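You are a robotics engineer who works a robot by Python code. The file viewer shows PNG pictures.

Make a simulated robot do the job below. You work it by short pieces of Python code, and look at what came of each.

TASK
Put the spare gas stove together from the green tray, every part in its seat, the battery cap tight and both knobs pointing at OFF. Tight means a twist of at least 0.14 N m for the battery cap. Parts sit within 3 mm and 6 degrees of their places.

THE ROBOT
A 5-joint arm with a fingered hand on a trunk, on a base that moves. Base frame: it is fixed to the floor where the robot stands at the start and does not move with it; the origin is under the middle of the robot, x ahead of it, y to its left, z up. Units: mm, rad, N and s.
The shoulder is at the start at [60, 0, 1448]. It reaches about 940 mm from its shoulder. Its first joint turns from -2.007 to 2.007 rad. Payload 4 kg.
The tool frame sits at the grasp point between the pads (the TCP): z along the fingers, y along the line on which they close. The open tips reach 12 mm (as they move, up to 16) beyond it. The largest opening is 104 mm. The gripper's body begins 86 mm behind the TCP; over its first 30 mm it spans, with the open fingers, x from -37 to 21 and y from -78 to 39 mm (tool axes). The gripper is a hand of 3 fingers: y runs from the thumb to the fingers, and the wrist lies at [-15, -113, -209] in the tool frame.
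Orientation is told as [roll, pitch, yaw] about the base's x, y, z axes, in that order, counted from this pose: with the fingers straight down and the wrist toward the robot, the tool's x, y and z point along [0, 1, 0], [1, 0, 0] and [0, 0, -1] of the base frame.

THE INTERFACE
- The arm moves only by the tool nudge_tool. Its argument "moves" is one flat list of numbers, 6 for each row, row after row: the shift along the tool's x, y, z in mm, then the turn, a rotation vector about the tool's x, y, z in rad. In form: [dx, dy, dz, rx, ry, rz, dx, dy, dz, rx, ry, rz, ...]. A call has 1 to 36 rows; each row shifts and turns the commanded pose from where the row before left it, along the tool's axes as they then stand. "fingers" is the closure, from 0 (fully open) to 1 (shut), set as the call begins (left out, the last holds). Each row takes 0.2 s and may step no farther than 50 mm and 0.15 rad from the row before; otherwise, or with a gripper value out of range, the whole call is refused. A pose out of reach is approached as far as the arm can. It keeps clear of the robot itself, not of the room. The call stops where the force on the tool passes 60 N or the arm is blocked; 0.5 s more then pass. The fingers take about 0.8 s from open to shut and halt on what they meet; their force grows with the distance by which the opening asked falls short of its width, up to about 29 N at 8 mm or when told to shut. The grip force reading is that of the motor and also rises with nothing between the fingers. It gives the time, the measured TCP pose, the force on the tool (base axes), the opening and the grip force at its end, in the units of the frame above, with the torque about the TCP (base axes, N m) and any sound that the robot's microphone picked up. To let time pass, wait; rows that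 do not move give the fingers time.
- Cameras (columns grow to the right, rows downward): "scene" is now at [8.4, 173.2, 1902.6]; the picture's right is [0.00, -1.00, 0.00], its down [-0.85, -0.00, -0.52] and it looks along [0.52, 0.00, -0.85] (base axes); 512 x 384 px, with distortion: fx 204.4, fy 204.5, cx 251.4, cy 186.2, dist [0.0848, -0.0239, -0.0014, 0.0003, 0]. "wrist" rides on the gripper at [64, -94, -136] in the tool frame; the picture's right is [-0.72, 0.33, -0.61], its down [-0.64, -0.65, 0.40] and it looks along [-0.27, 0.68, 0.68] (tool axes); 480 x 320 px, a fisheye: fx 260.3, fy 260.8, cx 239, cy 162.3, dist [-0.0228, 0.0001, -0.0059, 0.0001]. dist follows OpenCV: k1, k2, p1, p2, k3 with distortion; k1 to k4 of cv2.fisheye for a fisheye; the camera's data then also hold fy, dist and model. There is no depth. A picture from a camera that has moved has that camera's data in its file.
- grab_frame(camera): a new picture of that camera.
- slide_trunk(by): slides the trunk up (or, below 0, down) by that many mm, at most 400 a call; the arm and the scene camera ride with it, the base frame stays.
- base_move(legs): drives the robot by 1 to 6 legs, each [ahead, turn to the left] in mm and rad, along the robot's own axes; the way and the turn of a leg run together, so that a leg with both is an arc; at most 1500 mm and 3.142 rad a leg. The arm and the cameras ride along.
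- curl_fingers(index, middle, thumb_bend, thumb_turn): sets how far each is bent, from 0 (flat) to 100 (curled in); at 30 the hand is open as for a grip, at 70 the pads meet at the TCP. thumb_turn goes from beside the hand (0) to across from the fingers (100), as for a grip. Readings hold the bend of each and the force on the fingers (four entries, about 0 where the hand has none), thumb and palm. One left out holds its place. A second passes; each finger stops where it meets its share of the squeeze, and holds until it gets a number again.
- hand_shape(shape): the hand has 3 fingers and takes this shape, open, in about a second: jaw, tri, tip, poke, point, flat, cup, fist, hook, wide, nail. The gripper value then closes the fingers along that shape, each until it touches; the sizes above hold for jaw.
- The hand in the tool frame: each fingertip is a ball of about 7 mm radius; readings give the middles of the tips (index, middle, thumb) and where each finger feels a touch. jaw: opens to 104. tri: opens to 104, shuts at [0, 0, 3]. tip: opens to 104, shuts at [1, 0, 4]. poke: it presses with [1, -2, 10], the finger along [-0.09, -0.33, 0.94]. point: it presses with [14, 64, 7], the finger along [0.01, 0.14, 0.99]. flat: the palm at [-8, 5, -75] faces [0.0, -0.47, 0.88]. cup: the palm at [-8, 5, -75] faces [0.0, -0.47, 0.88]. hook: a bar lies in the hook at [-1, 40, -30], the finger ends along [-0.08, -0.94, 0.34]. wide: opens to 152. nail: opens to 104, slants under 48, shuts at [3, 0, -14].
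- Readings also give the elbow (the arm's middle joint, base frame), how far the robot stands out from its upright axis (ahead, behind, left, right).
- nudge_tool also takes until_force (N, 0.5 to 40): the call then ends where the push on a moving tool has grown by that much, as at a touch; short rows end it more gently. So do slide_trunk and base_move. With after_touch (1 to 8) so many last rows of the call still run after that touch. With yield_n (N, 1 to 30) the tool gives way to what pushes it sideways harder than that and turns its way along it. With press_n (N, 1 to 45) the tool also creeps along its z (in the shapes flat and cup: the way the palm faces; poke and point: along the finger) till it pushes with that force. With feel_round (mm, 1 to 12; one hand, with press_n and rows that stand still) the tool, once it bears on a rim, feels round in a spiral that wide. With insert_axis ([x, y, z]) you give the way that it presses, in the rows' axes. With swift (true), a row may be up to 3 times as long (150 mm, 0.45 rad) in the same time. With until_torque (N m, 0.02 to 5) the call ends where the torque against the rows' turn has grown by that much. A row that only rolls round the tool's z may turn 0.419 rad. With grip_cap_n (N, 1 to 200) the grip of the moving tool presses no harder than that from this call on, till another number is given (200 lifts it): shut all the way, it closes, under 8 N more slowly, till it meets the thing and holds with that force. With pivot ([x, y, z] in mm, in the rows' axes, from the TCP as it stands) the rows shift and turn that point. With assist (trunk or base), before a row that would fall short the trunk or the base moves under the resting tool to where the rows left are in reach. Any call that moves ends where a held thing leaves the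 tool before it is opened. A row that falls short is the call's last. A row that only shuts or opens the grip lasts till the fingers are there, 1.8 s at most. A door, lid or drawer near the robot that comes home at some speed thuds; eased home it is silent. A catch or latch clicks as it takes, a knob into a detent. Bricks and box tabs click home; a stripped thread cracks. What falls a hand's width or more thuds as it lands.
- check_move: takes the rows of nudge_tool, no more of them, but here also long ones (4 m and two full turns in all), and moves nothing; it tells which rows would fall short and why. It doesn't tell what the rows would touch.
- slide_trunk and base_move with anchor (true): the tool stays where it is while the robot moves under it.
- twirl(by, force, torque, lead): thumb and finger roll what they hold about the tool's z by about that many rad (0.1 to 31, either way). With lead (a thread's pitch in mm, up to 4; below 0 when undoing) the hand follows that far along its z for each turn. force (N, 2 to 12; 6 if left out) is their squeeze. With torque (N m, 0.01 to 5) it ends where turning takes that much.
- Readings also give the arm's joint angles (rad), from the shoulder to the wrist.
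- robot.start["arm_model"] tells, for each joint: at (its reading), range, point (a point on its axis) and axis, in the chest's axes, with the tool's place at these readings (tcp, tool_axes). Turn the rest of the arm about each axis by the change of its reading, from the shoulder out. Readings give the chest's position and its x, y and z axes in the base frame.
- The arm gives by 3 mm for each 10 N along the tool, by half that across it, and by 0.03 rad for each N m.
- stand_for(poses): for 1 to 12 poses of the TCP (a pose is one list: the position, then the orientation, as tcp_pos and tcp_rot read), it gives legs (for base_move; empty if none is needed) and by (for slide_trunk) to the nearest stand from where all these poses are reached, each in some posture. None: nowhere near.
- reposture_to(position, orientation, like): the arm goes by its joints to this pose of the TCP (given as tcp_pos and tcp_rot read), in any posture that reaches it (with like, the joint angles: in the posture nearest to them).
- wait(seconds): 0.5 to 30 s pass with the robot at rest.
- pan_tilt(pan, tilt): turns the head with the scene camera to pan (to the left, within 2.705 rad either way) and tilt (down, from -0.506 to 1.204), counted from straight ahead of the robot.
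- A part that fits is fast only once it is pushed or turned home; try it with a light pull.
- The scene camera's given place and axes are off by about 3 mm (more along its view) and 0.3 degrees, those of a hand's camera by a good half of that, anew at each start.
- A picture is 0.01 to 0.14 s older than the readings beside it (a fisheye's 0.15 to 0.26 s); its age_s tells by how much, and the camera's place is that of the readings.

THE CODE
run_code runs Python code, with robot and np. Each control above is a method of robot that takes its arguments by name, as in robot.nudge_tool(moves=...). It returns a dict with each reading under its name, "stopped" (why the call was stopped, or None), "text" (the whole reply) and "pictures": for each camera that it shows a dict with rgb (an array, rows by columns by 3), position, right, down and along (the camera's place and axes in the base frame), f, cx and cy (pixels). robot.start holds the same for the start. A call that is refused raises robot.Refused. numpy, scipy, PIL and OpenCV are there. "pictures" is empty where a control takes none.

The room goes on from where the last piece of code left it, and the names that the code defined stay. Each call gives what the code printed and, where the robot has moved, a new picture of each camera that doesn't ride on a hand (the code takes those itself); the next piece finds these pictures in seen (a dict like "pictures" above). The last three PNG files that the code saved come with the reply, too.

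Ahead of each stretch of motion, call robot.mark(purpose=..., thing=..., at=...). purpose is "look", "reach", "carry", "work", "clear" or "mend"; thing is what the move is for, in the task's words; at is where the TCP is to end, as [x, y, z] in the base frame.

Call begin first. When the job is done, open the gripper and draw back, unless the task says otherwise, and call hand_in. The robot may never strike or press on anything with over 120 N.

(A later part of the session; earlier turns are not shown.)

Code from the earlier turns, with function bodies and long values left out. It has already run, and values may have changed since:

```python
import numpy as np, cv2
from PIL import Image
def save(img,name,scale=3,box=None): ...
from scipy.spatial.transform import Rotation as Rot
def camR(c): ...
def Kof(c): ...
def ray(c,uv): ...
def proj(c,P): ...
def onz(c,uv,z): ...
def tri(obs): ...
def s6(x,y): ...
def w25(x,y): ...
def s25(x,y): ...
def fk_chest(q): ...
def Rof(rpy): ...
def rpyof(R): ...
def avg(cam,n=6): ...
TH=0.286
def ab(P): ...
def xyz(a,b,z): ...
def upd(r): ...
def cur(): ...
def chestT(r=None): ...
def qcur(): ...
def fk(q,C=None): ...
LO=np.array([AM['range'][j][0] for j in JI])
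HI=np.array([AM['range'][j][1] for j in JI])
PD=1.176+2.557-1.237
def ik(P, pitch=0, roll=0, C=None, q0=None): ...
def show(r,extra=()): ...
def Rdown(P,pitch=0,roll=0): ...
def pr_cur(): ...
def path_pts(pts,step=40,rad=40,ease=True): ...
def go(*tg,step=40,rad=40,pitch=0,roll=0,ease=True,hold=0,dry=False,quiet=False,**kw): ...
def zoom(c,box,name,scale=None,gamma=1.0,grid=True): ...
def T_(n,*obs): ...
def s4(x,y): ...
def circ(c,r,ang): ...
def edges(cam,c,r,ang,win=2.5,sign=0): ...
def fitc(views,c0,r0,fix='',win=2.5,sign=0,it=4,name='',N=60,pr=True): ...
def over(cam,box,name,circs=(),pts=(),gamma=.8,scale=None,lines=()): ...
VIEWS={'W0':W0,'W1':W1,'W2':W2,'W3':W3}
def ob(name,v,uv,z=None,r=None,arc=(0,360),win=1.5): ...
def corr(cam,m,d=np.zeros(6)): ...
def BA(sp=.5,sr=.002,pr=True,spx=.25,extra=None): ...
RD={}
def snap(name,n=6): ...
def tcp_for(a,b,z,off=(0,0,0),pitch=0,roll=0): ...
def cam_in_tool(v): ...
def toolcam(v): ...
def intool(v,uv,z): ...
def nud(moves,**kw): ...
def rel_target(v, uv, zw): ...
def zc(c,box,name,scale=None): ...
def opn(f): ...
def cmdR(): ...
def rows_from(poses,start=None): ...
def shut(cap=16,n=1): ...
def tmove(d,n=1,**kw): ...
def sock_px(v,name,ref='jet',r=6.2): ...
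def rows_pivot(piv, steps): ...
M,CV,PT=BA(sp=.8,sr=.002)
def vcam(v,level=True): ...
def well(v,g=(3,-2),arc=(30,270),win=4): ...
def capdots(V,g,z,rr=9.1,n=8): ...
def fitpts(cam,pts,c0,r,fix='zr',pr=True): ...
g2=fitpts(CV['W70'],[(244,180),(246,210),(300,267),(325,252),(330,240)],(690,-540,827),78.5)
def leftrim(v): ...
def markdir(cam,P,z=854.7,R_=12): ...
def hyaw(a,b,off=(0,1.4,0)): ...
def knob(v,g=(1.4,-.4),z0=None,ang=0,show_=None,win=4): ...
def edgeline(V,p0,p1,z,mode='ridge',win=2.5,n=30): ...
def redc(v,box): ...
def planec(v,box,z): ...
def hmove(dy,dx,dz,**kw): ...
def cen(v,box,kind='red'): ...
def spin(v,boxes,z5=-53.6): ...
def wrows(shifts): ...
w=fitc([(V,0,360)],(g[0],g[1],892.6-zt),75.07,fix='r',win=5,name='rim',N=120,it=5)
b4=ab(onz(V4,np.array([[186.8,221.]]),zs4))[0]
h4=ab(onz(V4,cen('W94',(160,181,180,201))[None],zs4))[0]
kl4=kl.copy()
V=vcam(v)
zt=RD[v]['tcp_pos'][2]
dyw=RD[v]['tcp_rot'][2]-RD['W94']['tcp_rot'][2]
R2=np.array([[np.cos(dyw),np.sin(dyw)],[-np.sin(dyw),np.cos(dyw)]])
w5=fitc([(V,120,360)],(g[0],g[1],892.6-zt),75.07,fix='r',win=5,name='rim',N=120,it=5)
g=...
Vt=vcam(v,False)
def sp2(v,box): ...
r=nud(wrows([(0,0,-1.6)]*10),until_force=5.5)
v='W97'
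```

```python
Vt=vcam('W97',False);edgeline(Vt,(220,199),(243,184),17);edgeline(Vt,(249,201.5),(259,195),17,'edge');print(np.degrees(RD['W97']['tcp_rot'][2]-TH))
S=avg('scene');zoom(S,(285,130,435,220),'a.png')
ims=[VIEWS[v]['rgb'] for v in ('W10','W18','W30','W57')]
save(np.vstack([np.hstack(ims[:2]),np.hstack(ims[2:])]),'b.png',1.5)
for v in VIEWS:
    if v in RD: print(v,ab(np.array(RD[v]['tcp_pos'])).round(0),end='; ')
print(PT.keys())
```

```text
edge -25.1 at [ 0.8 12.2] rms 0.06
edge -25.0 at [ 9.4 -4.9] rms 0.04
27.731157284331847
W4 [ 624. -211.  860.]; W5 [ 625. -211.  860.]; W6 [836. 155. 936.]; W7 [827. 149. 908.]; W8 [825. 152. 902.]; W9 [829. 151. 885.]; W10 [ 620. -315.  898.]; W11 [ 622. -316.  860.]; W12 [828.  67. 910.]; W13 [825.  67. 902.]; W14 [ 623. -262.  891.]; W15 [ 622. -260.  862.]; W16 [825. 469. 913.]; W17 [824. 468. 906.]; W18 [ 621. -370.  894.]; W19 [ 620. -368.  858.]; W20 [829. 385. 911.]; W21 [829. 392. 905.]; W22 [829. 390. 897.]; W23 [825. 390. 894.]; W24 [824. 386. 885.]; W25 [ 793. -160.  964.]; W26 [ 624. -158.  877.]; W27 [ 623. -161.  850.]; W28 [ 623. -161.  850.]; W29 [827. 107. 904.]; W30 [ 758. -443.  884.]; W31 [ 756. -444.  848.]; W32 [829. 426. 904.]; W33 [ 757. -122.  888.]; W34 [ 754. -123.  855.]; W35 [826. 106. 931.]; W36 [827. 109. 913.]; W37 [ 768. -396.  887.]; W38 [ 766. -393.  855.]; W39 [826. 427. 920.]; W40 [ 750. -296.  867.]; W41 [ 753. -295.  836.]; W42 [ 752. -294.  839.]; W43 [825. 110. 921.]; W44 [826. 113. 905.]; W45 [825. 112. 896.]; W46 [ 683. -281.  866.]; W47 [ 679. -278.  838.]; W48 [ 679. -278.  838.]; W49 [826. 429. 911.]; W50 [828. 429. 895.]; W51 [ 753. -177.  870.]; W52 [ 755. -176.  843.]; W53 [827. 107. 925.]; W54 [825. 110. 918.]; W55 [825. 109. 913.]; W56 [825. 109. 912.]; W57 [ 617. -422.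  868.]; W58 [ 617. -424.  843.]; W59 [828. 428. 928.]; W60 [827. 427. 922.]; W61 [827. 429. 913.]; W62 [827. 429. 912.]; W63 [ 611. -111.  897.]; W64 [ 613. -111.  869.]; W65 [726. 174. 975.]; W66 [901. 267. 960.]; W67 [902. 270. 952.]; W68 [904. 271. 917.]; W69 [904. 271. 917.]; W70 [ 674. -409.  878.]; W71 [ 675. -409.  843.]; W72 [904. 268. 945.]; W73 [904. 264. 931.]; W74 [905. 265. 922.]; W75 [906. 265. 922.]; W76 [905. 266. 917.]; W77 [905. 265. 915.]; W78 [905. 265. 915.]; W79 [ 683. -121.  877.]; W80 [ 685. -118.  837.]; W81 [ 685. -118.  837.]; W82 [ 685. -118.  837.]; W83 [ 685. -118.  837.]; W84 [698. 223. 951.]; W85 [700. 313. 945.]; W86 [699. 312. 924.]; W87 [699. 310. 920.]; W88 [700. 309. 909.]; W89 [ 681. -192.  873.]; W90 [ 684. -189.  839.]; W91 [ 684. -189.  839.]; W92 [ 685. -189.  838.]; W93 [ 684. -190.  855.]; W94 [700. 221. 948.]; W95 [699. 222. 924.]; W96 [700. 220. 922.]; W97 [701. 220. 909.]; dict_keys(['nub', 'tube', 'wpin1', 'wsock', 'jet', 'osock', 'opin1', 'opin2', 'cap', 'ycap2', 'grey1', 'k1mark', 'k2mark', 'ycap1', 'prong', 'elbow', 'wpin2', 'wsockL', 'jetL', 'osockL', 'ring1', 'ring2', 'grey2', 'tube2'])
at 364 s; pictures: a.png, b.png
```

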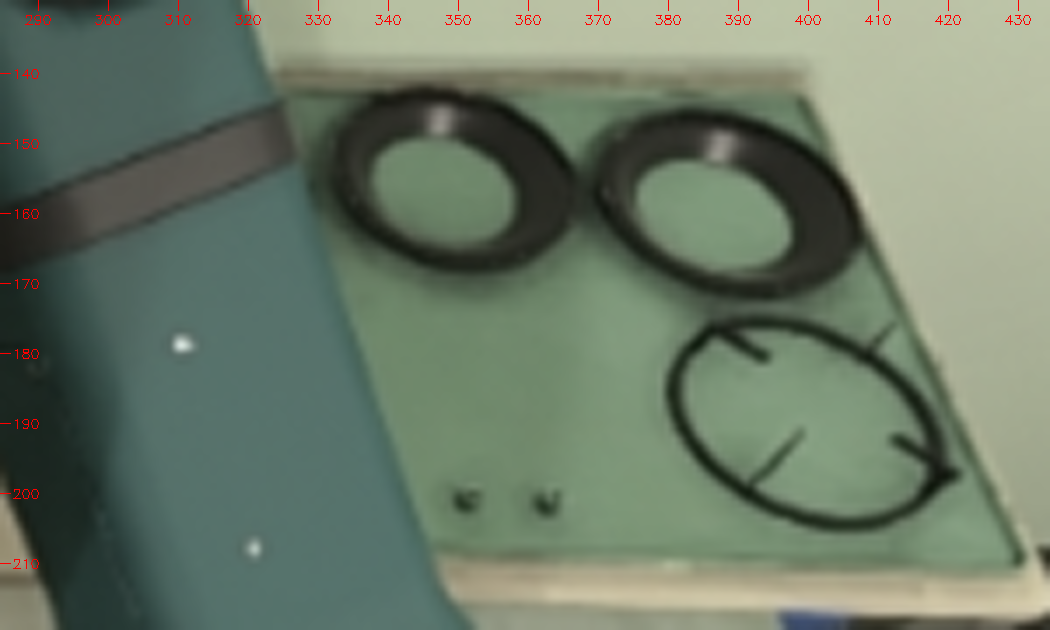

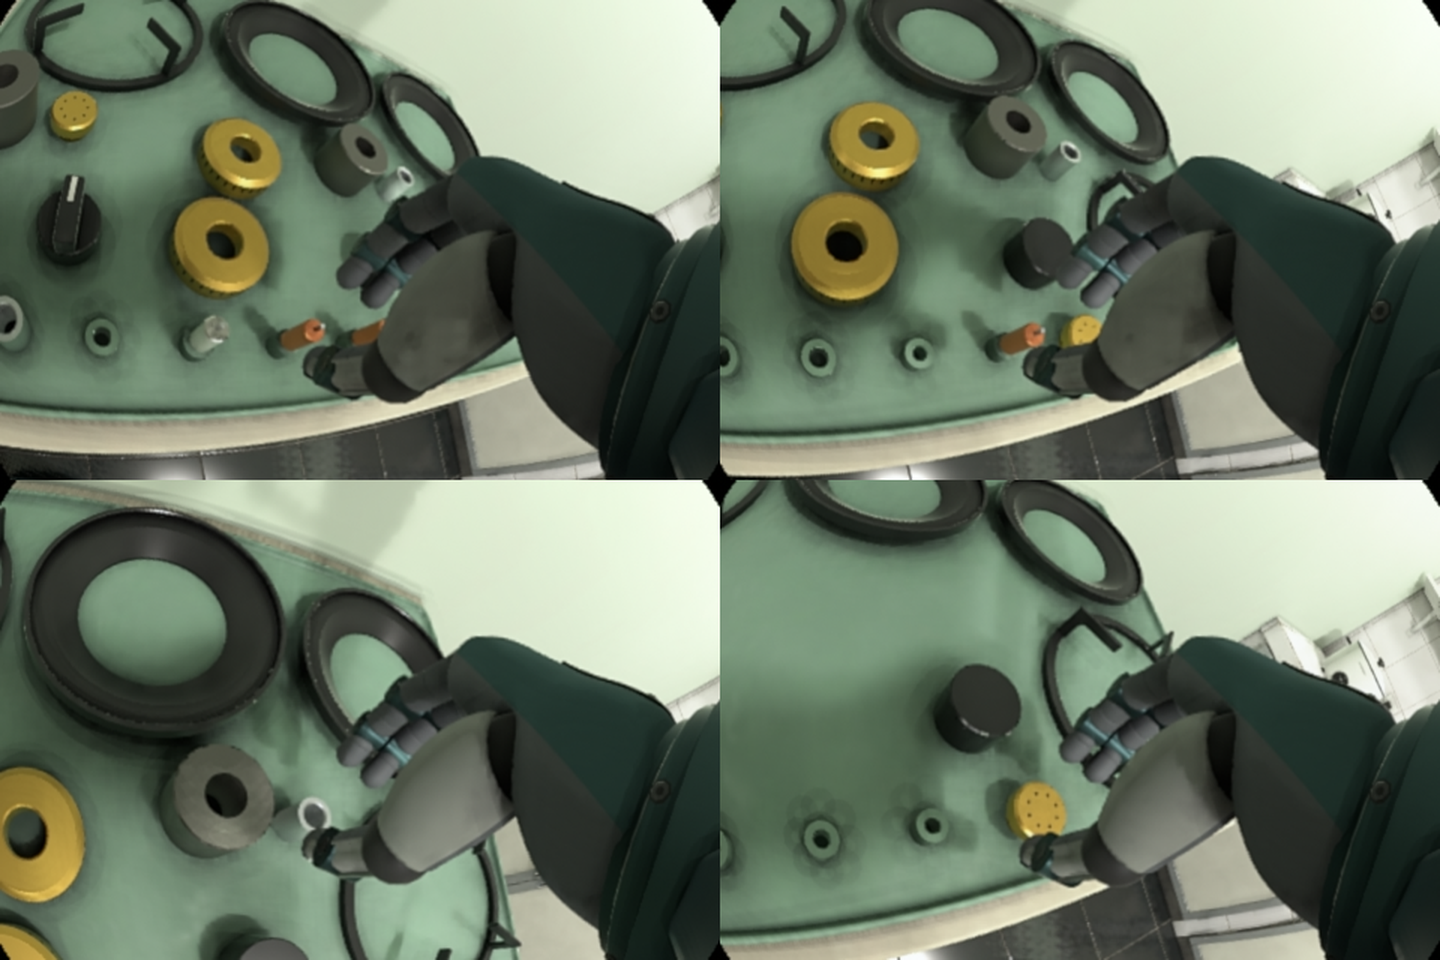

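```python
zoom(VIEWS['W30'],(10,10,200,180),'a.png',gamma=.45)
zoom(VIEWS['W57'],(40,0,300,100),'b.png',gamma=.45)
zoom(VIEWS['W71'],(0,0,320,160),'c.png',gamma=.45)
```

```text
at 364 s; pictures: a.png, b.png, c.png
```

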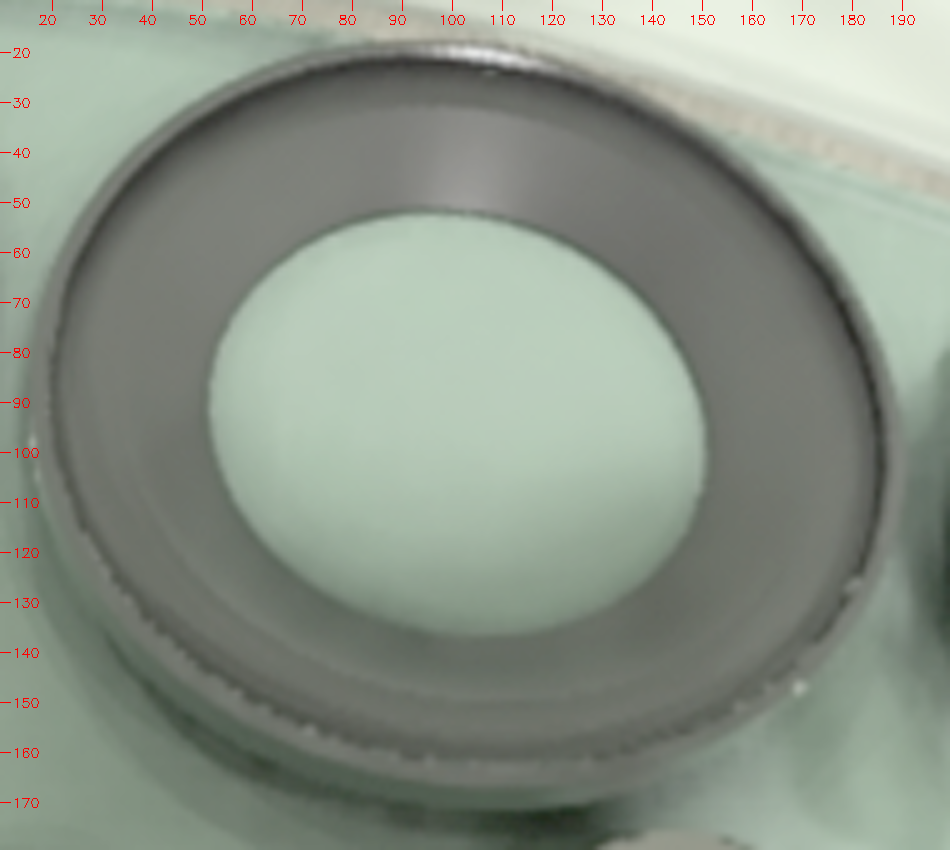

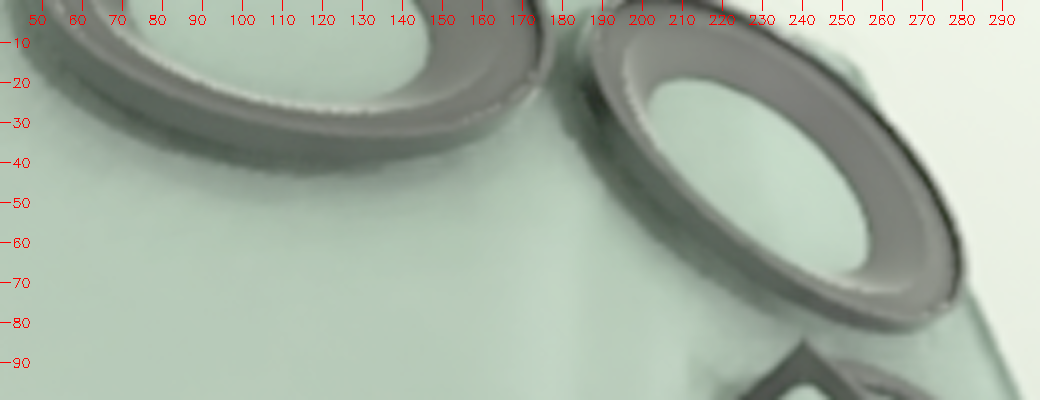

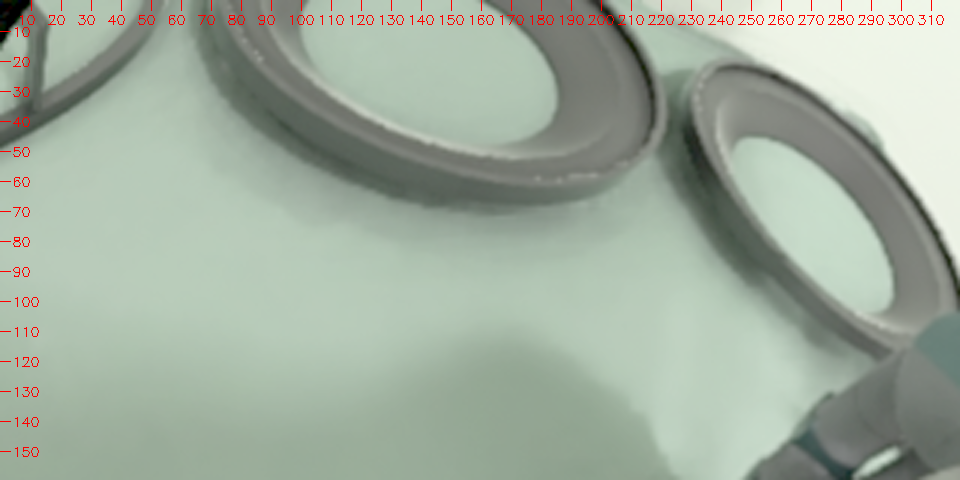

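```python
C=CV['W30']
h=fitc([C],(890.5,-368.5,823),51.8,fix='',win=3,name='hole free',N=120)
h=fitc([C],(890.5,-368.5,823.5),51.8,fix='z',win=3,name='hole',N=120)
cp=ab(np.array(C['position']));print('cam',cp)
# intensity along the radial plane through the camera
u=(h[:2]-cp[:2]);D=np.linalg.norm(u);u/=D
from scipy.ndimage import map_coordinates
import matplotlib
```

```text
hole free [ 724.82 -334.61 1019.51    0.33] n 120 mad 0.13
hole [ 889.45 -368.55  823.5    51.33] n 120 mad 0.13
cam [ 723.755 -334.389 1020.782]
Traceback (most recent call last):
  File "code136", line 8, in <module>
    import matplotlib
ModuleNotFoundError: No module named 'matplotlib'
at 364 s; pictures: none, as the robot has not moved
```

```python
def prof(C,c,z0,rr,az=0,span=14):
    cp=ab(np.array(C['position']));u=c[:2]-cp[:2];a0=np.arctan2(u[1],u[0])+np.radians(az)
    g=C['rgb'].astype(float)[...,1];out=[]
    for da in np.radians(np.linspace(-span,span,29)):
        P=np.array([xyz(c[0]+r*np.cos(a0+da),c[1]+r*np.sin(a0+da),z0) for r in rr]);q=proj(C,P)
        out.append(map_coordinates(g,[q[:,1],q[:,0]],order=3))
    return np.mean(out,0)
rr=np.arange(60,96,.75)
for v in ('W30','W31'):
    C=CV[v];h=fitc([C],(889.5,-368.5,823.5),51.5,fix='z',win=4,name='hole',N=120);cp=ab(np.array(C['position']));print(v,cp.round(1),np.linalg.norm(h[:2]-cp[:2]).round(1))
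    T=np.array([rr]+[prof(C,h,838,rr,az) for az in (0,60,-60,120,-120,180)]).T
    print('r(z=838) far +60 -60 +120 -120 near');print('\n'.join(' '.join('%6.1f'%x for x in row) for row in T))
```

```text
hole [ 889.44 -368.56  823.5    51.33] n 120 mad 0.17
W30 [ 723.8 -334.4 1020.8] 169.2
r(z=838) far +60 -60 +120 -120 near
  60.0   55.5   56.7   49.6   48.3   40.5   44.6
  60.8   55.5   56.5   49.5   48.5   40.5   37.9
  61.5   55.6   56.3   49.7   48.4   40.7   36.3
  62.2   55.7   56.2   49.8   48.5   40.9   36.7
  63.0   55.6   56.2   49.8   48.5   41.0   37.1
  63.8   55.5   56.0   49.7   48.5   41.2   37.4
  64.5   55.4   55.8   49.6   48.4   41.5   37.9
  65.2   55.2   55.5   49.6   48.3   41.9   38.8
  66.0   55.0   55.2   49.6   48.4   42.5   39.6
  66.8   54.8   54.9   49.5   48.7   43.2   40.7
  67.5   54.6   54.5   49.4   48.9   43.8   42.3
  68.2   54.2   54.0   49.3   49.3   44.6   43.9
  69.0   53.1   53.2   49.3   50.1   45.4   45.7
  69.8   51.1   52.0   49.4   50.6   46.0   47.7
  70.5   48.3   50.4   49.3   50.5   45.6   48.1
  71.2   45.6   48.6   49.1   50.0   45.3   44.6
  72.0   43.4   47.2   48.7   49.9   46.1   41.6
  72.8   42.1   45.8   48.2   50.1   47.1   41.4
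  73.5   41.5   44.0   47.4   50.2   48.0   42.1
  74.2   41.0   42.0   46.6   49.7   48.9   42.9
  75.0   40.3   39.8   45.7   48.6   49.5   43.2
  75.8   39.5   37.6   44.6   47.5   50.0   42.6
  76.5   38.4   35.3   43.4   46.5   49.9   40.8
  77.2   37.1   33.1   41.9   45.8   48.9   37.6
  78.0   35.5   31.0   39.8   45.0   47.1   34.3
  78.8   33.7   29.0   37.4   44.1   43.9   31.9
  79.5   31.8   26.8   35.1   43.2   39.7   29.8
  80.2   29.9   24.4   32.8   40.9   36.2   27.5
  81.0   28.0   21.8   30.6   36.1   35.4   28.1
  81.8   25.9   19.1   28.5   30.2   35.3   33.9
  82.5   23.8   16.3   26.2   27.2   35.0   41.3
  83.2   21.7   14.0   22.8   32.9   36.0   44.6
  84.0   19.4   12.3   17.7   43.9   39.8   44.9
  84.8   17.2   11.4   12.4   49.5   45.8   42.9
  85.5   15.3   12.6    9.4   51.1   51.8   35.8
  86.2   14.2   18.1   10.8   53.6   58.5   29.6
  87.0   14.8   28.1   16.4   58.6   65.8   28.5
  87.8   17.7   39.6   24.4   58.7   70.8   28.5
  88.5   23.7   48.7   33.0   56.8   72.9   26.9
  89.2   32.7   53.4   40.9   61.1   74.2   22.1
  90.0   43.5   56.1   48.3   68.8   75.3   18.3
  90.8   54.3   61.7   57.5   75.8   76.1   18.9
  91.5   62.7   72.9   70.6   79.9   77.3   20.5
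  92.2   67.2   87.9   86.7   81.8   78.6   22.5
  93.0   68.7  102.2  102.8   82.2   79.4   26.9
  93.8   70.2  113.0  116.2   81.5   79.6   33.3
  94.5   74.9  119.6  125.2   81.1   79.6   38.2
  95.2   84.0  122.9  130.1   80.8   79.8   40.6
hole [ 894.07 -368.73  823.5    52.17] n 120 mad 0.18
W31 [ 722.4 -335.1  985.7] 174.9
r(z=838) far +60 -60 +120 -120 near
  60.0   48.1   53.8   49.5   47.0   42.6  114.6
  60.8   48.0   53.8   49.6   47.0   42.8  112.7
  61.5   47.9   53.6   49.6   46.9   43.1  108.2
  62.2   47.8   53.5   49.5   46.9   43.3   92.9
  63.0   47.7   53.5   49.5   46.9   43.4   68.8
  63.8   47.6   53.5   49.5   47.0   43.5   54.3
  64.5   47.5   53.3   49.4   47.0   44.0   52.7
  65.2   47.4   53.0   49.2   46.9   44.4   53.5
  66.0   47.3   52.9   49.1   46.9   44.5   53.9
  66.8   47.2   52.8   48.9   46.9   44.8   54.5
  67.5   47.0   52.5   48.8   47.2   45.2   55.1
  68.2   46.9   52.1   48.7   47.4   45.8   56.2
  69.0   46.8   51.5   48.4   48.1   46.4   57.8
  69.8   46.4   50.9   48.2   49.3   47.5   59.8
  70.5   45.7   50.3   48.1   50.9   48.7   62.1
  71.2   44.7   49.8   48.6   52.1   49.3   62.1
  72.0   43.4   49.3   49.3   51.2   48.3   54.8
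  72.8   42.0   48.8   49.7   50.3   47.4   46.3
  73.5   40.8   48.0   49.4   50.8   48.0   44.1
  74.2   39.9   46.7   48.6   51.3   48.9   44.2
  75.0   39.1   45.2   47.6   51.0   49.8   44.5
  75.8   38.5   42.2   46.5   50.3   50.4   43.7
  76.5   37.9   37.8   45.4   49.6   51.0   41.1
  77.2   37.1   34.6   44.2   49.1   51.7   38.4
  78.0   36.1   30.1   42.8   48.3   51.5   37.2
  78.8   35.0   26.9   41.2   47.5   50.6   35.8
  79.5   33.7   23.8   39.2   47.0   48.6   33.8
  80.2   30.2   19.8   37.1   46.3   45.9   31.3
  81.0   27.6   16.9   34.9   44.5   42.2   32.0
  81.8   25.0   14.3   32.8   40.7   38.3   40.5
  82.5   22.5   11.8   30.8   35.8   36.0   48.1
  83.2   20.0   10.4   28.9   32.3   35.1   47.8
  84.0   17.5    8.3   26.7   31.5   36.4   46.5
  84.8   15.9    6.6   23.6   35.0   39.0   45.7
  85.5   13.6    5.4   19.2   41.8   41.3   37.2
  86.2   11.7    4.6   14.0   48.6   45.3   24.8
  87.0   10.2    4.5    9.6   52.6   50.5   20.9
  87.8    9.7    4.3    7.2   57.2   54.5   20.9
  88.5    8.9    4.6    7.6   64.3   58.4   21.0
  89.2    8.3    6.7   10.7   62.6   63.0   20.7
  90.0    8.3    9.9   16.4   59.2   66.9   19.9
  90.8    8.1   13.5   23.8   66.0   70.0   17.9
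  91.5    8.7   14.4   31.8   78.4   72.4   16.0
  92.2    9.4   15.0   39.6   90.1   73.3   16.2
  93.0   10.8   13.7   46.9   96.2   73.6   17.1
  93.8   13.3   15.7   55.0   98.8   74.1   18.0
  94.5   14.9   17.7   65.2   99.6   74.4   19.6
  95.2   18.0   22.4   78.0   99.7   74.8   23.9
at 364 s; pictures: none, as the robot has not moved
```

```python
for v in ('W57','W70','W71','W18','W10'):
    try:
        C=CV[v];q={'W57':(228,43)}.get(v)
        if q: g2=ab(onz(C,np.array([q],float),823.5))[0];print(g2)
        fitc([(C,-110,60)],g2,51.5,fix='zr',win=5,name='dish2 hole '+v,N=100,it=6)
    except Exception as e: print(v,e)
for v in ('W9','W7','W24','W22'): print(v,RD[v]['shape'],RD[v]['fingertips'])
v='W7';c=toolcam(v)
im,sc=zoom(VIEWS[v],(190,90,380,290),None,None,.55);im=im.copy()
for y in range(-70,71,10):
    for z in range(-110,21,10):
        p=proj(c,np.array([[0,y,z]],float))[0];p=((p-[190,90]+.5)*sc).astype(int)
        cv2.circle(im,(int(p[0]),int(p[1])),2,(255,255,0) if y and z else (255,0,0),-1)
        if y%20==0 and z%20==0: cv2.putText(im,f'{y},{z}',(int(p[0])+3,int(p[1])),0,.38,(0,255,255))
Image.fromarray(im).save('a.png')
```

```text
[ 857.232 -546.082  823.5  ]
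dish2 hole W57 [ 859.9  -551.43  823.5    51.5 ] n 100 mad 0.12
dish2 hole W70 [ 865.39 -556.63  823.5    51.5 ] n 100 mad 0.12
dish2 hole W71 [ 865.29 -557.51  823.5    51.5 ] n 100 mad 0.1
dish2 hole W18 [ 865.38 -555.62  823.5    51.5 ] n 100 mad 0.01
dish2 hole W10 [ 865.39 -555.63  823.5    51.5 ] n 100 mad 0.1
W9 jaw [[6.3, 6.1, 4.1], [-11.1, 7.5, 2.7], [-0.7, -9.9, 2.8]]
W7 jaw [[7.1, 6.4, 3.6], [-11.1, 7.5, 2.7], [-1.0, -9.9, 3.2]]
W24 jaw [[5.1, -1.8, 1.2], [-11.8, 10.0, 5.5], [-0.9, -5.9, 0.9]]
W22 jaw [[6.2, -1.0, 1.4], [-11.4, 11.1, 5.3], [-0.3, -5.1, 0.9]]
at 364 s; pictures: a.png
```

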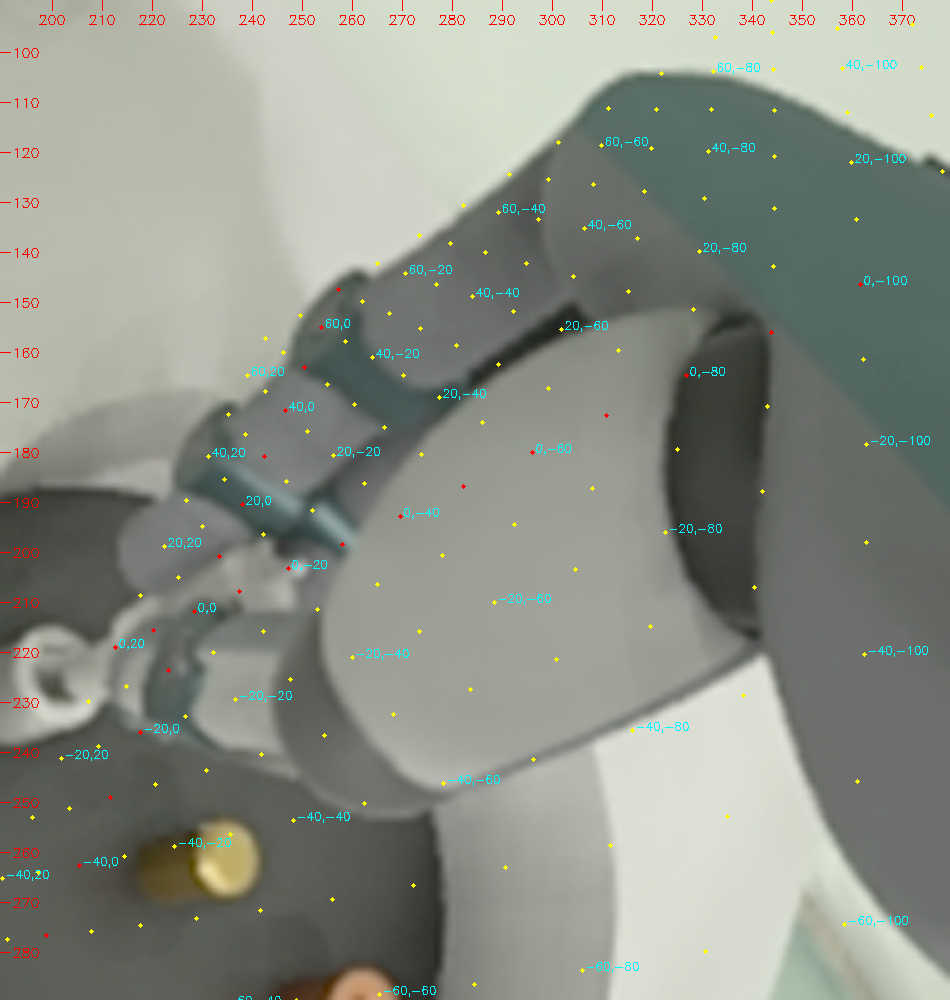

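```python
BE=np.radians(25)
D1=np.array([890,-368.5]);D2=np.array([865.4,-556]);WR=np.array([829.9,104.6]);WL=np.array([832.5,426.6])
def rimtcp(c,z,rr=86.6,x=-2.0,pitch=BE):
    P=xyz(c[0],c[1],z);Q=P.copy()
    for _ in range(5):
        R=Rdown(Q,pitch);ex=R[:,0];ey=np.cross(ex,[0,0,1.]);Q=P-rr*ey-x*ex
    return Q
for c,z in ((D1,845),(D2,845),(WR,905),(WR,985),(WL,905),(WL,985)):
    Q=rimtcp(c,z);R=Rdown(Q,BE);print(ab(Q).round(1),R[:,2].round(2),np.degrees(rpyof(R)[2]-TH).round(1))
    p,R0=cur();mv=rows_from([(Q,R)]);print('   ',robot.check_move(moves=mv)['text'][:300].replace('\n',' | '))
```

```text
[ 814.7 -325.6  845. ] [ 0.41 -0.09 -0.91] -28.4
    every row is in reach | fingertips at the last pose, as now bent (base frame): [[895.0, -88.0, 849.0], [845.0, -87.0, 896.0], [856.0, -81.0, 832.0]]
[ 800.9 -498.2  845. ] [ 0.39 -0.17 -0.91] -87.1
    would fall short: row 1 (row 1: the arm can't take that pose from this posture; short by 440.0 mm and 0.733 rad; another posture of the arm reaches the last pose; with assist the robot looks for a place from which the rows are in reach) | fingertips at the last pose, as now bent (base frame): [[929.0,
[744.4  90.7 905. ] [ 0.38  0.19 -0.91] -76.6
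    every row is in reach | fingertips at the last pose, as now bent (base frame): [[707.0, 306.0, 909.0], [668.0, 275.0, 956.0], [673.0, 287.0, 892.0]]
[744.4  90.7 985. ] [ 0.38  0.19 -0.91] -117.6
    every row is in reach | fingertips at the last pose, as now bent (base frame): [[707.0, 306.0, 989.0], [668.0, 275.0, 1036.0], [673.0, 287.0, 972.0]]
[760.7 378.2 905. ] [ 0.26  0.33 -0.91] -140.9
    every row is in reach | fingertips at the last pose, as now bent (base frame): [[636.0, 594.0, 909.0], [613.0, 549.0, 956.0], [613.0, 561.0, 892.0]]
[760.7 378.2 985. ] [ 0.26  0.33 -0.91] -189.4
    every row is in reach | fingertips at the last pose, as now bent (base frame): [[636.0, 594.0, 989.0], [613.0, 549.0, 1036.0], [613.0, 561.0, 972.0]]
at 364 s; pictures: scene
```

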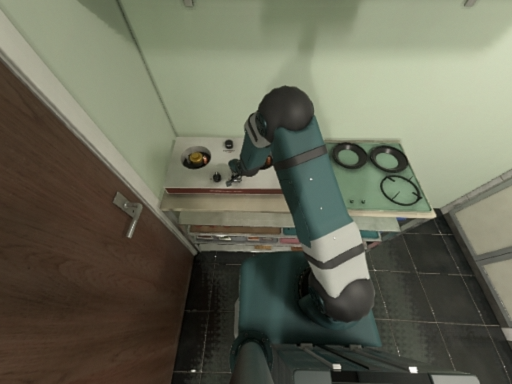

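```python
import types,dis
used={}
def gl(co):
    s={i.argval for i in dis.get_instructions(co) if i.opname=='LOAD_GLOBAL'}
    for k in co.co_consts:
        if isinstance(k,types.CodeType): s|=gl(k)
    return s
for n_,fn in list(globals().items()):
    if isinstance(fn,types.FunctionType) and fn.__globals__ is globals():
        for g_ in gl(fn.__code__):
            if g_ in globals() and not callable(globals()[g_]) and not isinstance(globals()[g_],types.ModuleType): used.setdefault(g_,[]).append(n_)
print(used)
```

```text
{'JI': ['fk_chest', 'qcur'], 'AM': ['fk_chest'], 'R0': ['Rof', 'rpyof'], 'robot': ['avg', 'go', 'nud', 'opn', 'cmdR', 'shut'], 'Bax': ['ab', 'xyz', 'circ'], 'Aax': ['ab', 'xyz', 'circ'], 'ST': ['upd', 'cur', 'chestT', 'qcur', 'snap'], 'LO': ['ik'], 'HI': ['ik'], 'PD': ['ik', 'Rdown', 'pr_cur'], 'VIEWS': ['ob', 'BA', 'snap', 'cam_in_tool', 'toolcam', 'rel_target', 'sock_px', 'redc', 'cen'], 'OBS': ['ob', 'BA'], 'CV': ['snap'], 'RD': ['snap', 'cam_in_tool', 'vcam', 'well', 'leftrim', 'knob', 'sp2'], 'M': ['snap', 'toolcam', 'rel_target', 'sock_px'], 'CP': ['toolcam'], 'CR': ['toolcam'], 'KEY': ['cmdR'], 'PT': ['sock_px'], 'T2W': ['vcam', 'leftrim'], 'TH': ['vcam', 'hyaw', 'knob'], 'V6': ['res'], 'F6': ['res'], 'P5': ['res'], 'V5': ['spin'], 'F5': ['spin'], 'w': ['sp2'], 'b4': ['sp2'], 'h4': ['sp2'], 'kl4': ['sp2']}
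at 364 s; pictures: none, as the robot has not moved
```

```python
R0=np.array([[0,1,0],[1,0,0],[0,0,-1.]]).T
print((Rot.from_matrix(cur()[1]@cmdR()[0].T).as_rotvec()*1000).round(1),(Rot.from_matrix(cur()[1]@fk(qcur())[:3,:3].T).as_rotvec()*1000).round(1))
print(LO,HI,PD)
for c_,z in ((D1,845),(D2,845),(WR,905),(WR,985),(WL,905),(WL,985)):
    Q=rimtcp(c_,z);R=Rdown(Q,BE);print(ab(Q).round(1),R[:,2].round(2),np.degrees(rpyof(R)[2]-TH).round(1),ik(Q,BE)[0].round(2))
    print('   ',robot.check_move(moves=rows_from([(Q,R)]))['text'][:200].replace('\n',' | '))
```

```text
[ 0.1  0.5 -1.9] [ 1.4 -0.5 -1.1]
[-1.955 -0.314  0.035 -2.007 -3.002] [1.955 2.705 2.566 2.007 3.002] 2.4959999999999996
[ 814.7 -325.6  845. ] [ 0.41 -0.09 -0.91] -28.4 [ 0.5   1.22  1.61 -0.77  0.  ]
    every row is in reach | fingertips at the last pose, as now bent (base frame): [[895.0, -88.0, 849.0], [845.0, -87.0, 896.0], [856.0, -81.0, 832.0]]
[ 800.9 -498.2  845. ] [ 0.39 -0.17 -0.91] -40.5 [ 0.71  1.36  1.22 -0.52  0.  ]
    would fall short: row 1 (row 1: the arm can't take that pose from this posture; short by 440.0 mm and 0.733 rad; another posture of the arm reaches the last pose; with assist the robot looks for a pla
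[744.4  90.7 905. ] [ 0.38  0.19 -0.91] 10.6 [-0.18  0.95  2.17 -1.06  0.  ]
    every row is in reach | fingertips at the last pose, as now bent (base frame): [[707.0, 306.0, 909.0], [668.0, 275.0, 956.0], [673.0, 287.0, 892.0]]
[744.4  90.7 985. ] [ 0.38  0.19 -0.91] 10.6 [-0.18  0.7   2.27 -0.91  0.  ]
    every row is in reach | fingertips at the last pose, as now bent (base frame): [[707.0, 306.0, 989.0], [668.0, 275.0, 1036.0], [673.0, 287.0, 972.0]]
[760.7 378.2 905. ] [ 0.26  0.33 -0.91] 35.3 [-0.61  1.07  1.7  -0.71  0.  ]
    every row is in reach | fingertips at the last pose, as now bent (base frame): [[636.0, 594.0, 909.0], [613.0, 549.0, 956.0], [613.0, 561.0, 892.0]]
[760.7 378.2 985. ] [ 0.26  0.33 -0.91] 35.3 [-0.61  0.87  1.79 -0.6   0.  ]
    every row is in reach | fingertips at the last pose, as now bent (base frame): [[636.0, 594.0, 989.0], [613.0, 549.0, 1036.0], [613.0, 561.0, 972.0]]
at 364 s; pictures: scene
```

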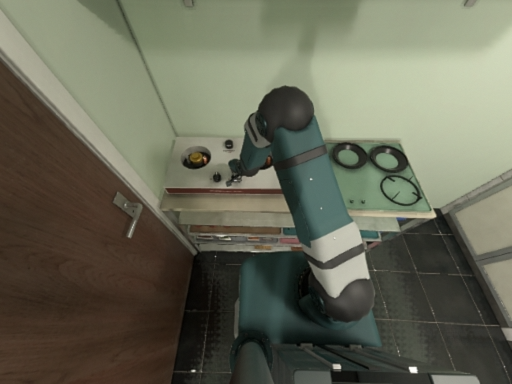

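```python
robot.mark(purpose='clear',thing='second knob',at=[float(x) for x in hmove(0,0,50)])
r=opn(.5);show(r)
p=ab(cur()[0]);Q=rimtcp(D1,882)
robot.mark(purpose='reach',thing='drip dish',at=[float(x) for x in rimtcp(D1,845)])
r=go(xyz(p[0],p[1],970),xyz(735,0,975),Q+[0,0,45],Q,pitch=BE,rad=30)
r=upd(robot.hand_shape(shape='jaw'));show(r)
v='W98';snap(v);save(VIEWS[v]['rgb'],'b.png',2)
```

```text
t 365.0 stop None | ab [700.2 219.  907.7] rot [-0.03, 0.004, 0.77] F [-0.1, -0.4, 0.0] T [-0.01, 0.06, 0.0] gap 52.8 gf 0.1 ff [0.1, 0.0, 0.0, 0.0, 0.0, 0.0]
    mean force [-0.45, 0.6, 1.14]
    joints allow a turn about the tool's z of [0.0, 0.0]
t 369.2 stop None | ab [ 814.6 -324.3  881.6] rot [0.0, -0.436, -0.207] F [-0.3, 0.5, 0.3] T [-0.02, -0.02, 0.02] gap 52.8 gf 0.1 ff [0.1, 0.1, 0.0, 0.0, 0.0, 0.1]
    joints allow a turn about the tool's z of [0.0, 0.0]
   err [-0.5  1.2 -0.4]
t 370.1 stop None | ab [ 814.7 -324.1  882.1] rot [0.0, -0.436, -0.207] F [1.0, -0.8, -0.6] T [0.02, 0.0, 0.01] gap 98.9 gf 0.1 ff [0.0, 0.0, 0.0, 0.0, 0.0, 0.0]
snap W98 fk-read [-0.2  0.7 -1.3] [0.  0.1 0.6]
at 370 s; pictures: scene, b.png
```

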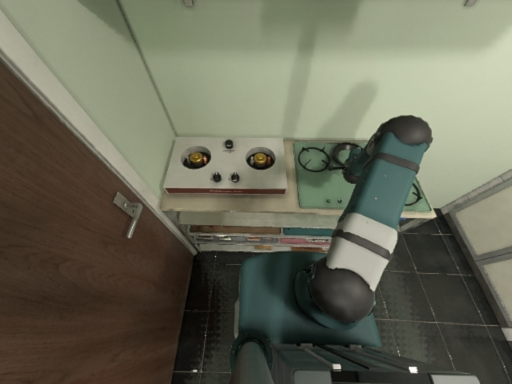

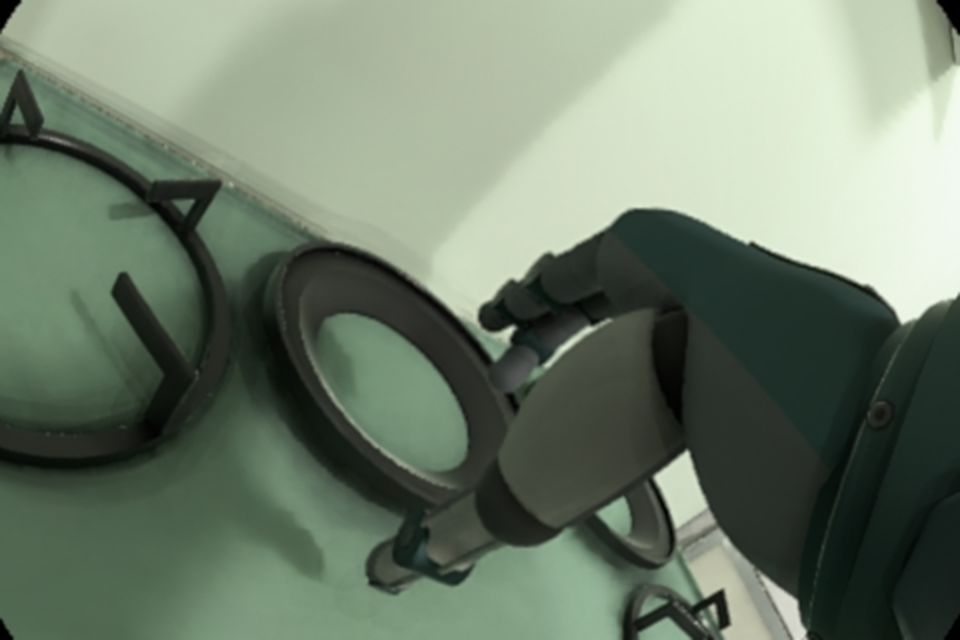

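```python
v='W98';V=vcam(v);zt=RD[v]['tcp_pos'][2]
hh=fitc([(V,-100,70)],(86.6,-2,823.5-zt),51.5,fix='zr',win=5,name='hole',N=100,it=6)
hf=fitc([(V,-100,70)],hh[:3],51.5,fix='r',win=3,name='hole z free',N=100,it=6)
print(823.5-zt)
over(V,(120,105,280,275),'a.png',[hh,(hh[0],hh[1],hh[2]+19,87.5),(hh[0],hh[1],hh[2]+11,87.5),(hh[0],hh[1],hh[2]+14.3,71)],gamma=.45)
zoom(VIEWS[v],(0,20,130,240),'b.png',gamma=.5)
```

```text
hole [ 91.17  -0.83 -58.6   51.5 ] n 100 mad 0.13
hole z free [ 85.56   0.6  -55.96  51.5 ] n 100 mad 0.12
-58.60000000000002
at 370 s; pictures: a.png, b.png
```

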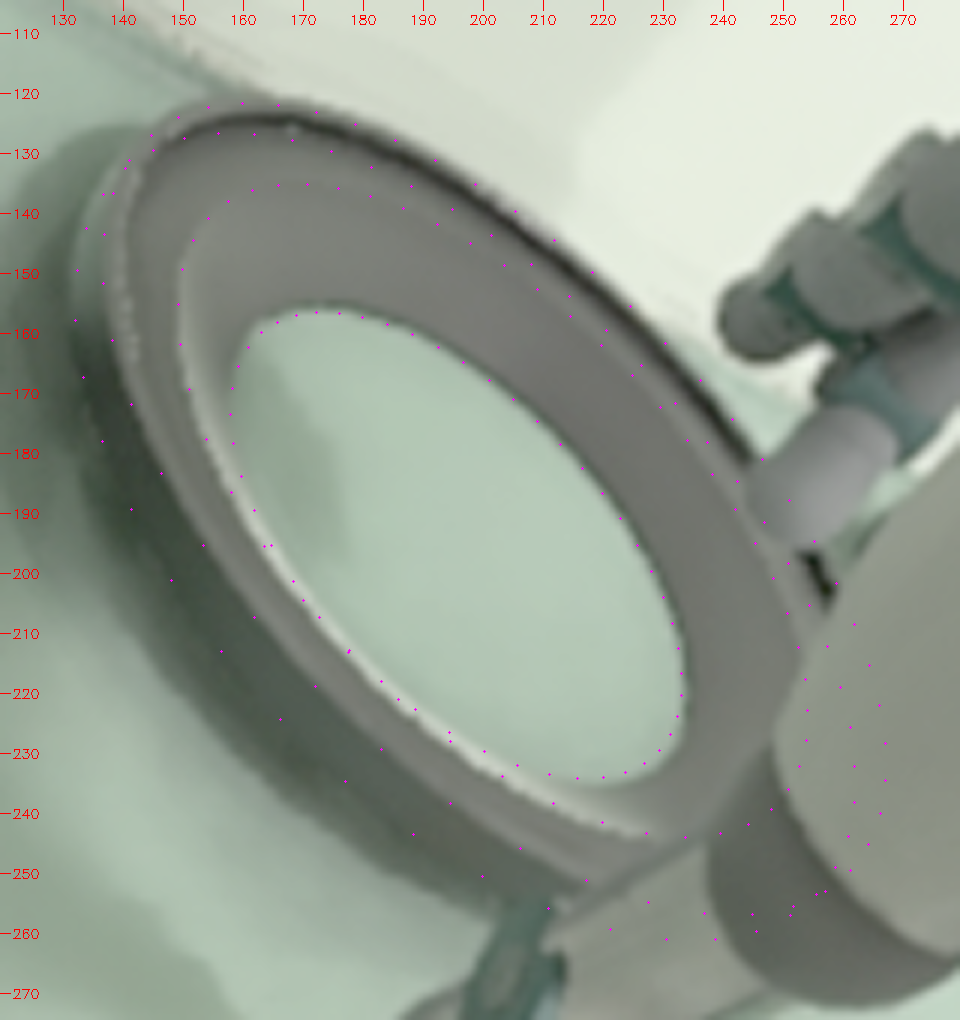

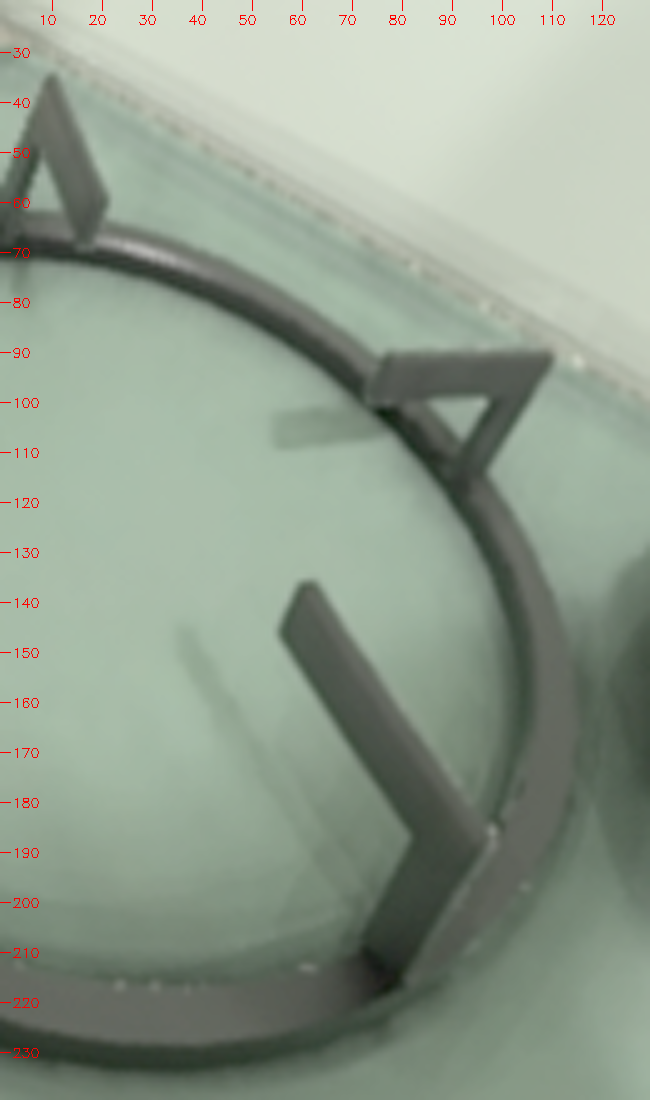

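```python
Q=hmove(0,2,-31)
r=go(Q,pitch=BE,step=6,fingers=.79);print(r['fingertips'])
v='W99';snap(v);V=vcam(v);zt=RD[v]['tcp_pos'][2]
hh=fitc([(V,-100,70)],(88,-2,823.5-zt),51.5,fix='zr',win=5,name='hole',N=100,it=6)
hf=fitc([(V,-100,70)],hh[:3],51.5,fix='r',win=3,name='hole z free',N=100,it=6)
print(823.5-zt)
over(V,(130,85,290,265),'a.png',[hf,(hf[0],hf[1],hf[2]+19,87.5),(hf[0],hf[1],hf[2]+11,87.5),(hf[0],hf[1],hf[2]+14.3,71)],gamma=.45)
```

```text
t 372.2 stop None | ab [ 815.7 -324.3  851.1] rot [0.002, -0.436, -0.206] F [-0.1, 0.0, -0.1] T [0.02, -0.01, 0.0] gap 20.3 gf 0.1 ff [0.1, 0.0, 0.1, 0.1, 0.0, 0.0]
    joints allow a turn about the tool's z of [0.0, 0.0]
   err [ 0.7 -1.9  0. ]
[[6.9, 15.8, 3.7], [-10.6, 17.1, 4.6], [0.3, -15.9, 2.1]]
snap W99 fk-read [-0.2  1.8 -1.1] [ 0.   0.1 -0.2]
hole [ 89.82  -2.18 -27.6   51.5 ] n 66 mad 0.06
hole z free [ 86.51  -1.61 -26.33  51.5 ] n 68 mad 0.01
-27.600000000000023
at 372 s; pictures: scene, a.png
```

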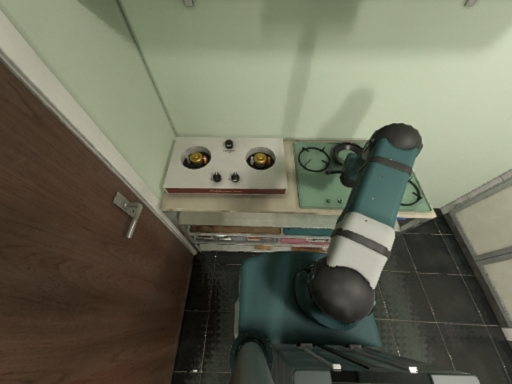

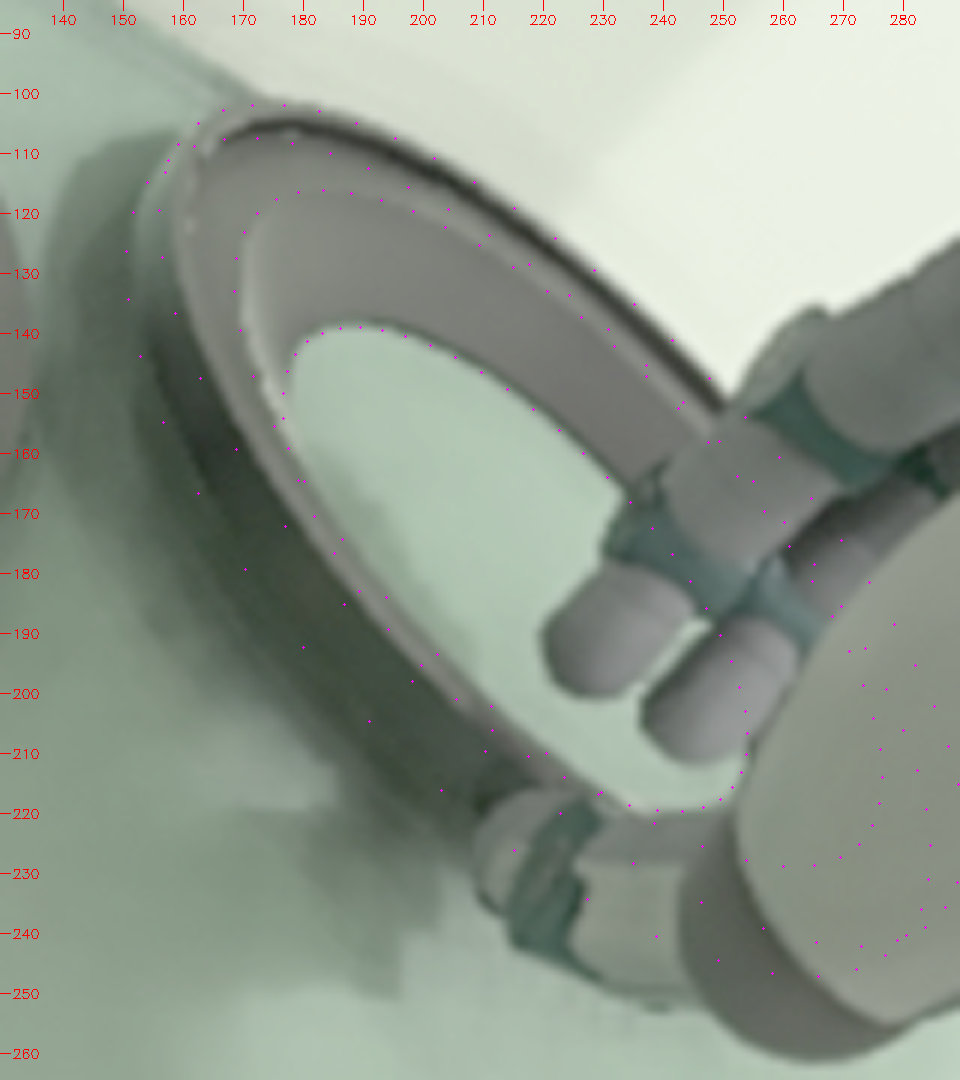

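```python
r=nud(wrows([(0.3,0,-2),(0.3,0,-2)]))
r=shut(29,3)
v='W100';snap(v);V=vcam(v);zt=RD[v]['tcp_pos'][2]
over(V,(130,75,290,255),'a.png',[(88,-2,823.5-zt,51.5),(88,-2,842.5-zt,87.5)],gamma=.45)
```

```text
t 372.8 stop None | ab [ 816.4 -324.2  847.2] rot [0.0, -0.436, -0.206] F [-0.5, 0.2, -0.2] T [0.02, -0.02, 0.02] gap 20.7 gf 0.0 ff [0.1, 0.0, 0.0, 0.0, 0.1, 0.0]
    joints allow a turn about the tool's z of [0.0, 0.0]
t 374.5 stop None | ab [ 817.7 -324.3  847.8] rot [0.0, -0.436, -0.206] F [-0.9, -0.8, 3.4] T [-0.05, 0.01, -0.01] gap 0.0 gf 9.6 ff [6.1, 2.5, 0.0, 0.0, 7.2, 0.0]
    mean force [-0.43, 0.24, 1.11]
    touch [[6.9, 0.8, 3.9], [-9.5, 3.6, 8.7], [0.2, -4.0, 4.2]]
    joints allow a turn about the tool's z of [0.0, 0.0]
   tips [[7.5, 5.2, 4.1], [-10.8, 5.0, 3.5], [-0.4, -8.5, 3.1]]
snap W100 fk-read [-1.6 -0.5  0. ] [-0.1 -1.2 -0.5]
at 375 s; pictures: scene, a.png
```

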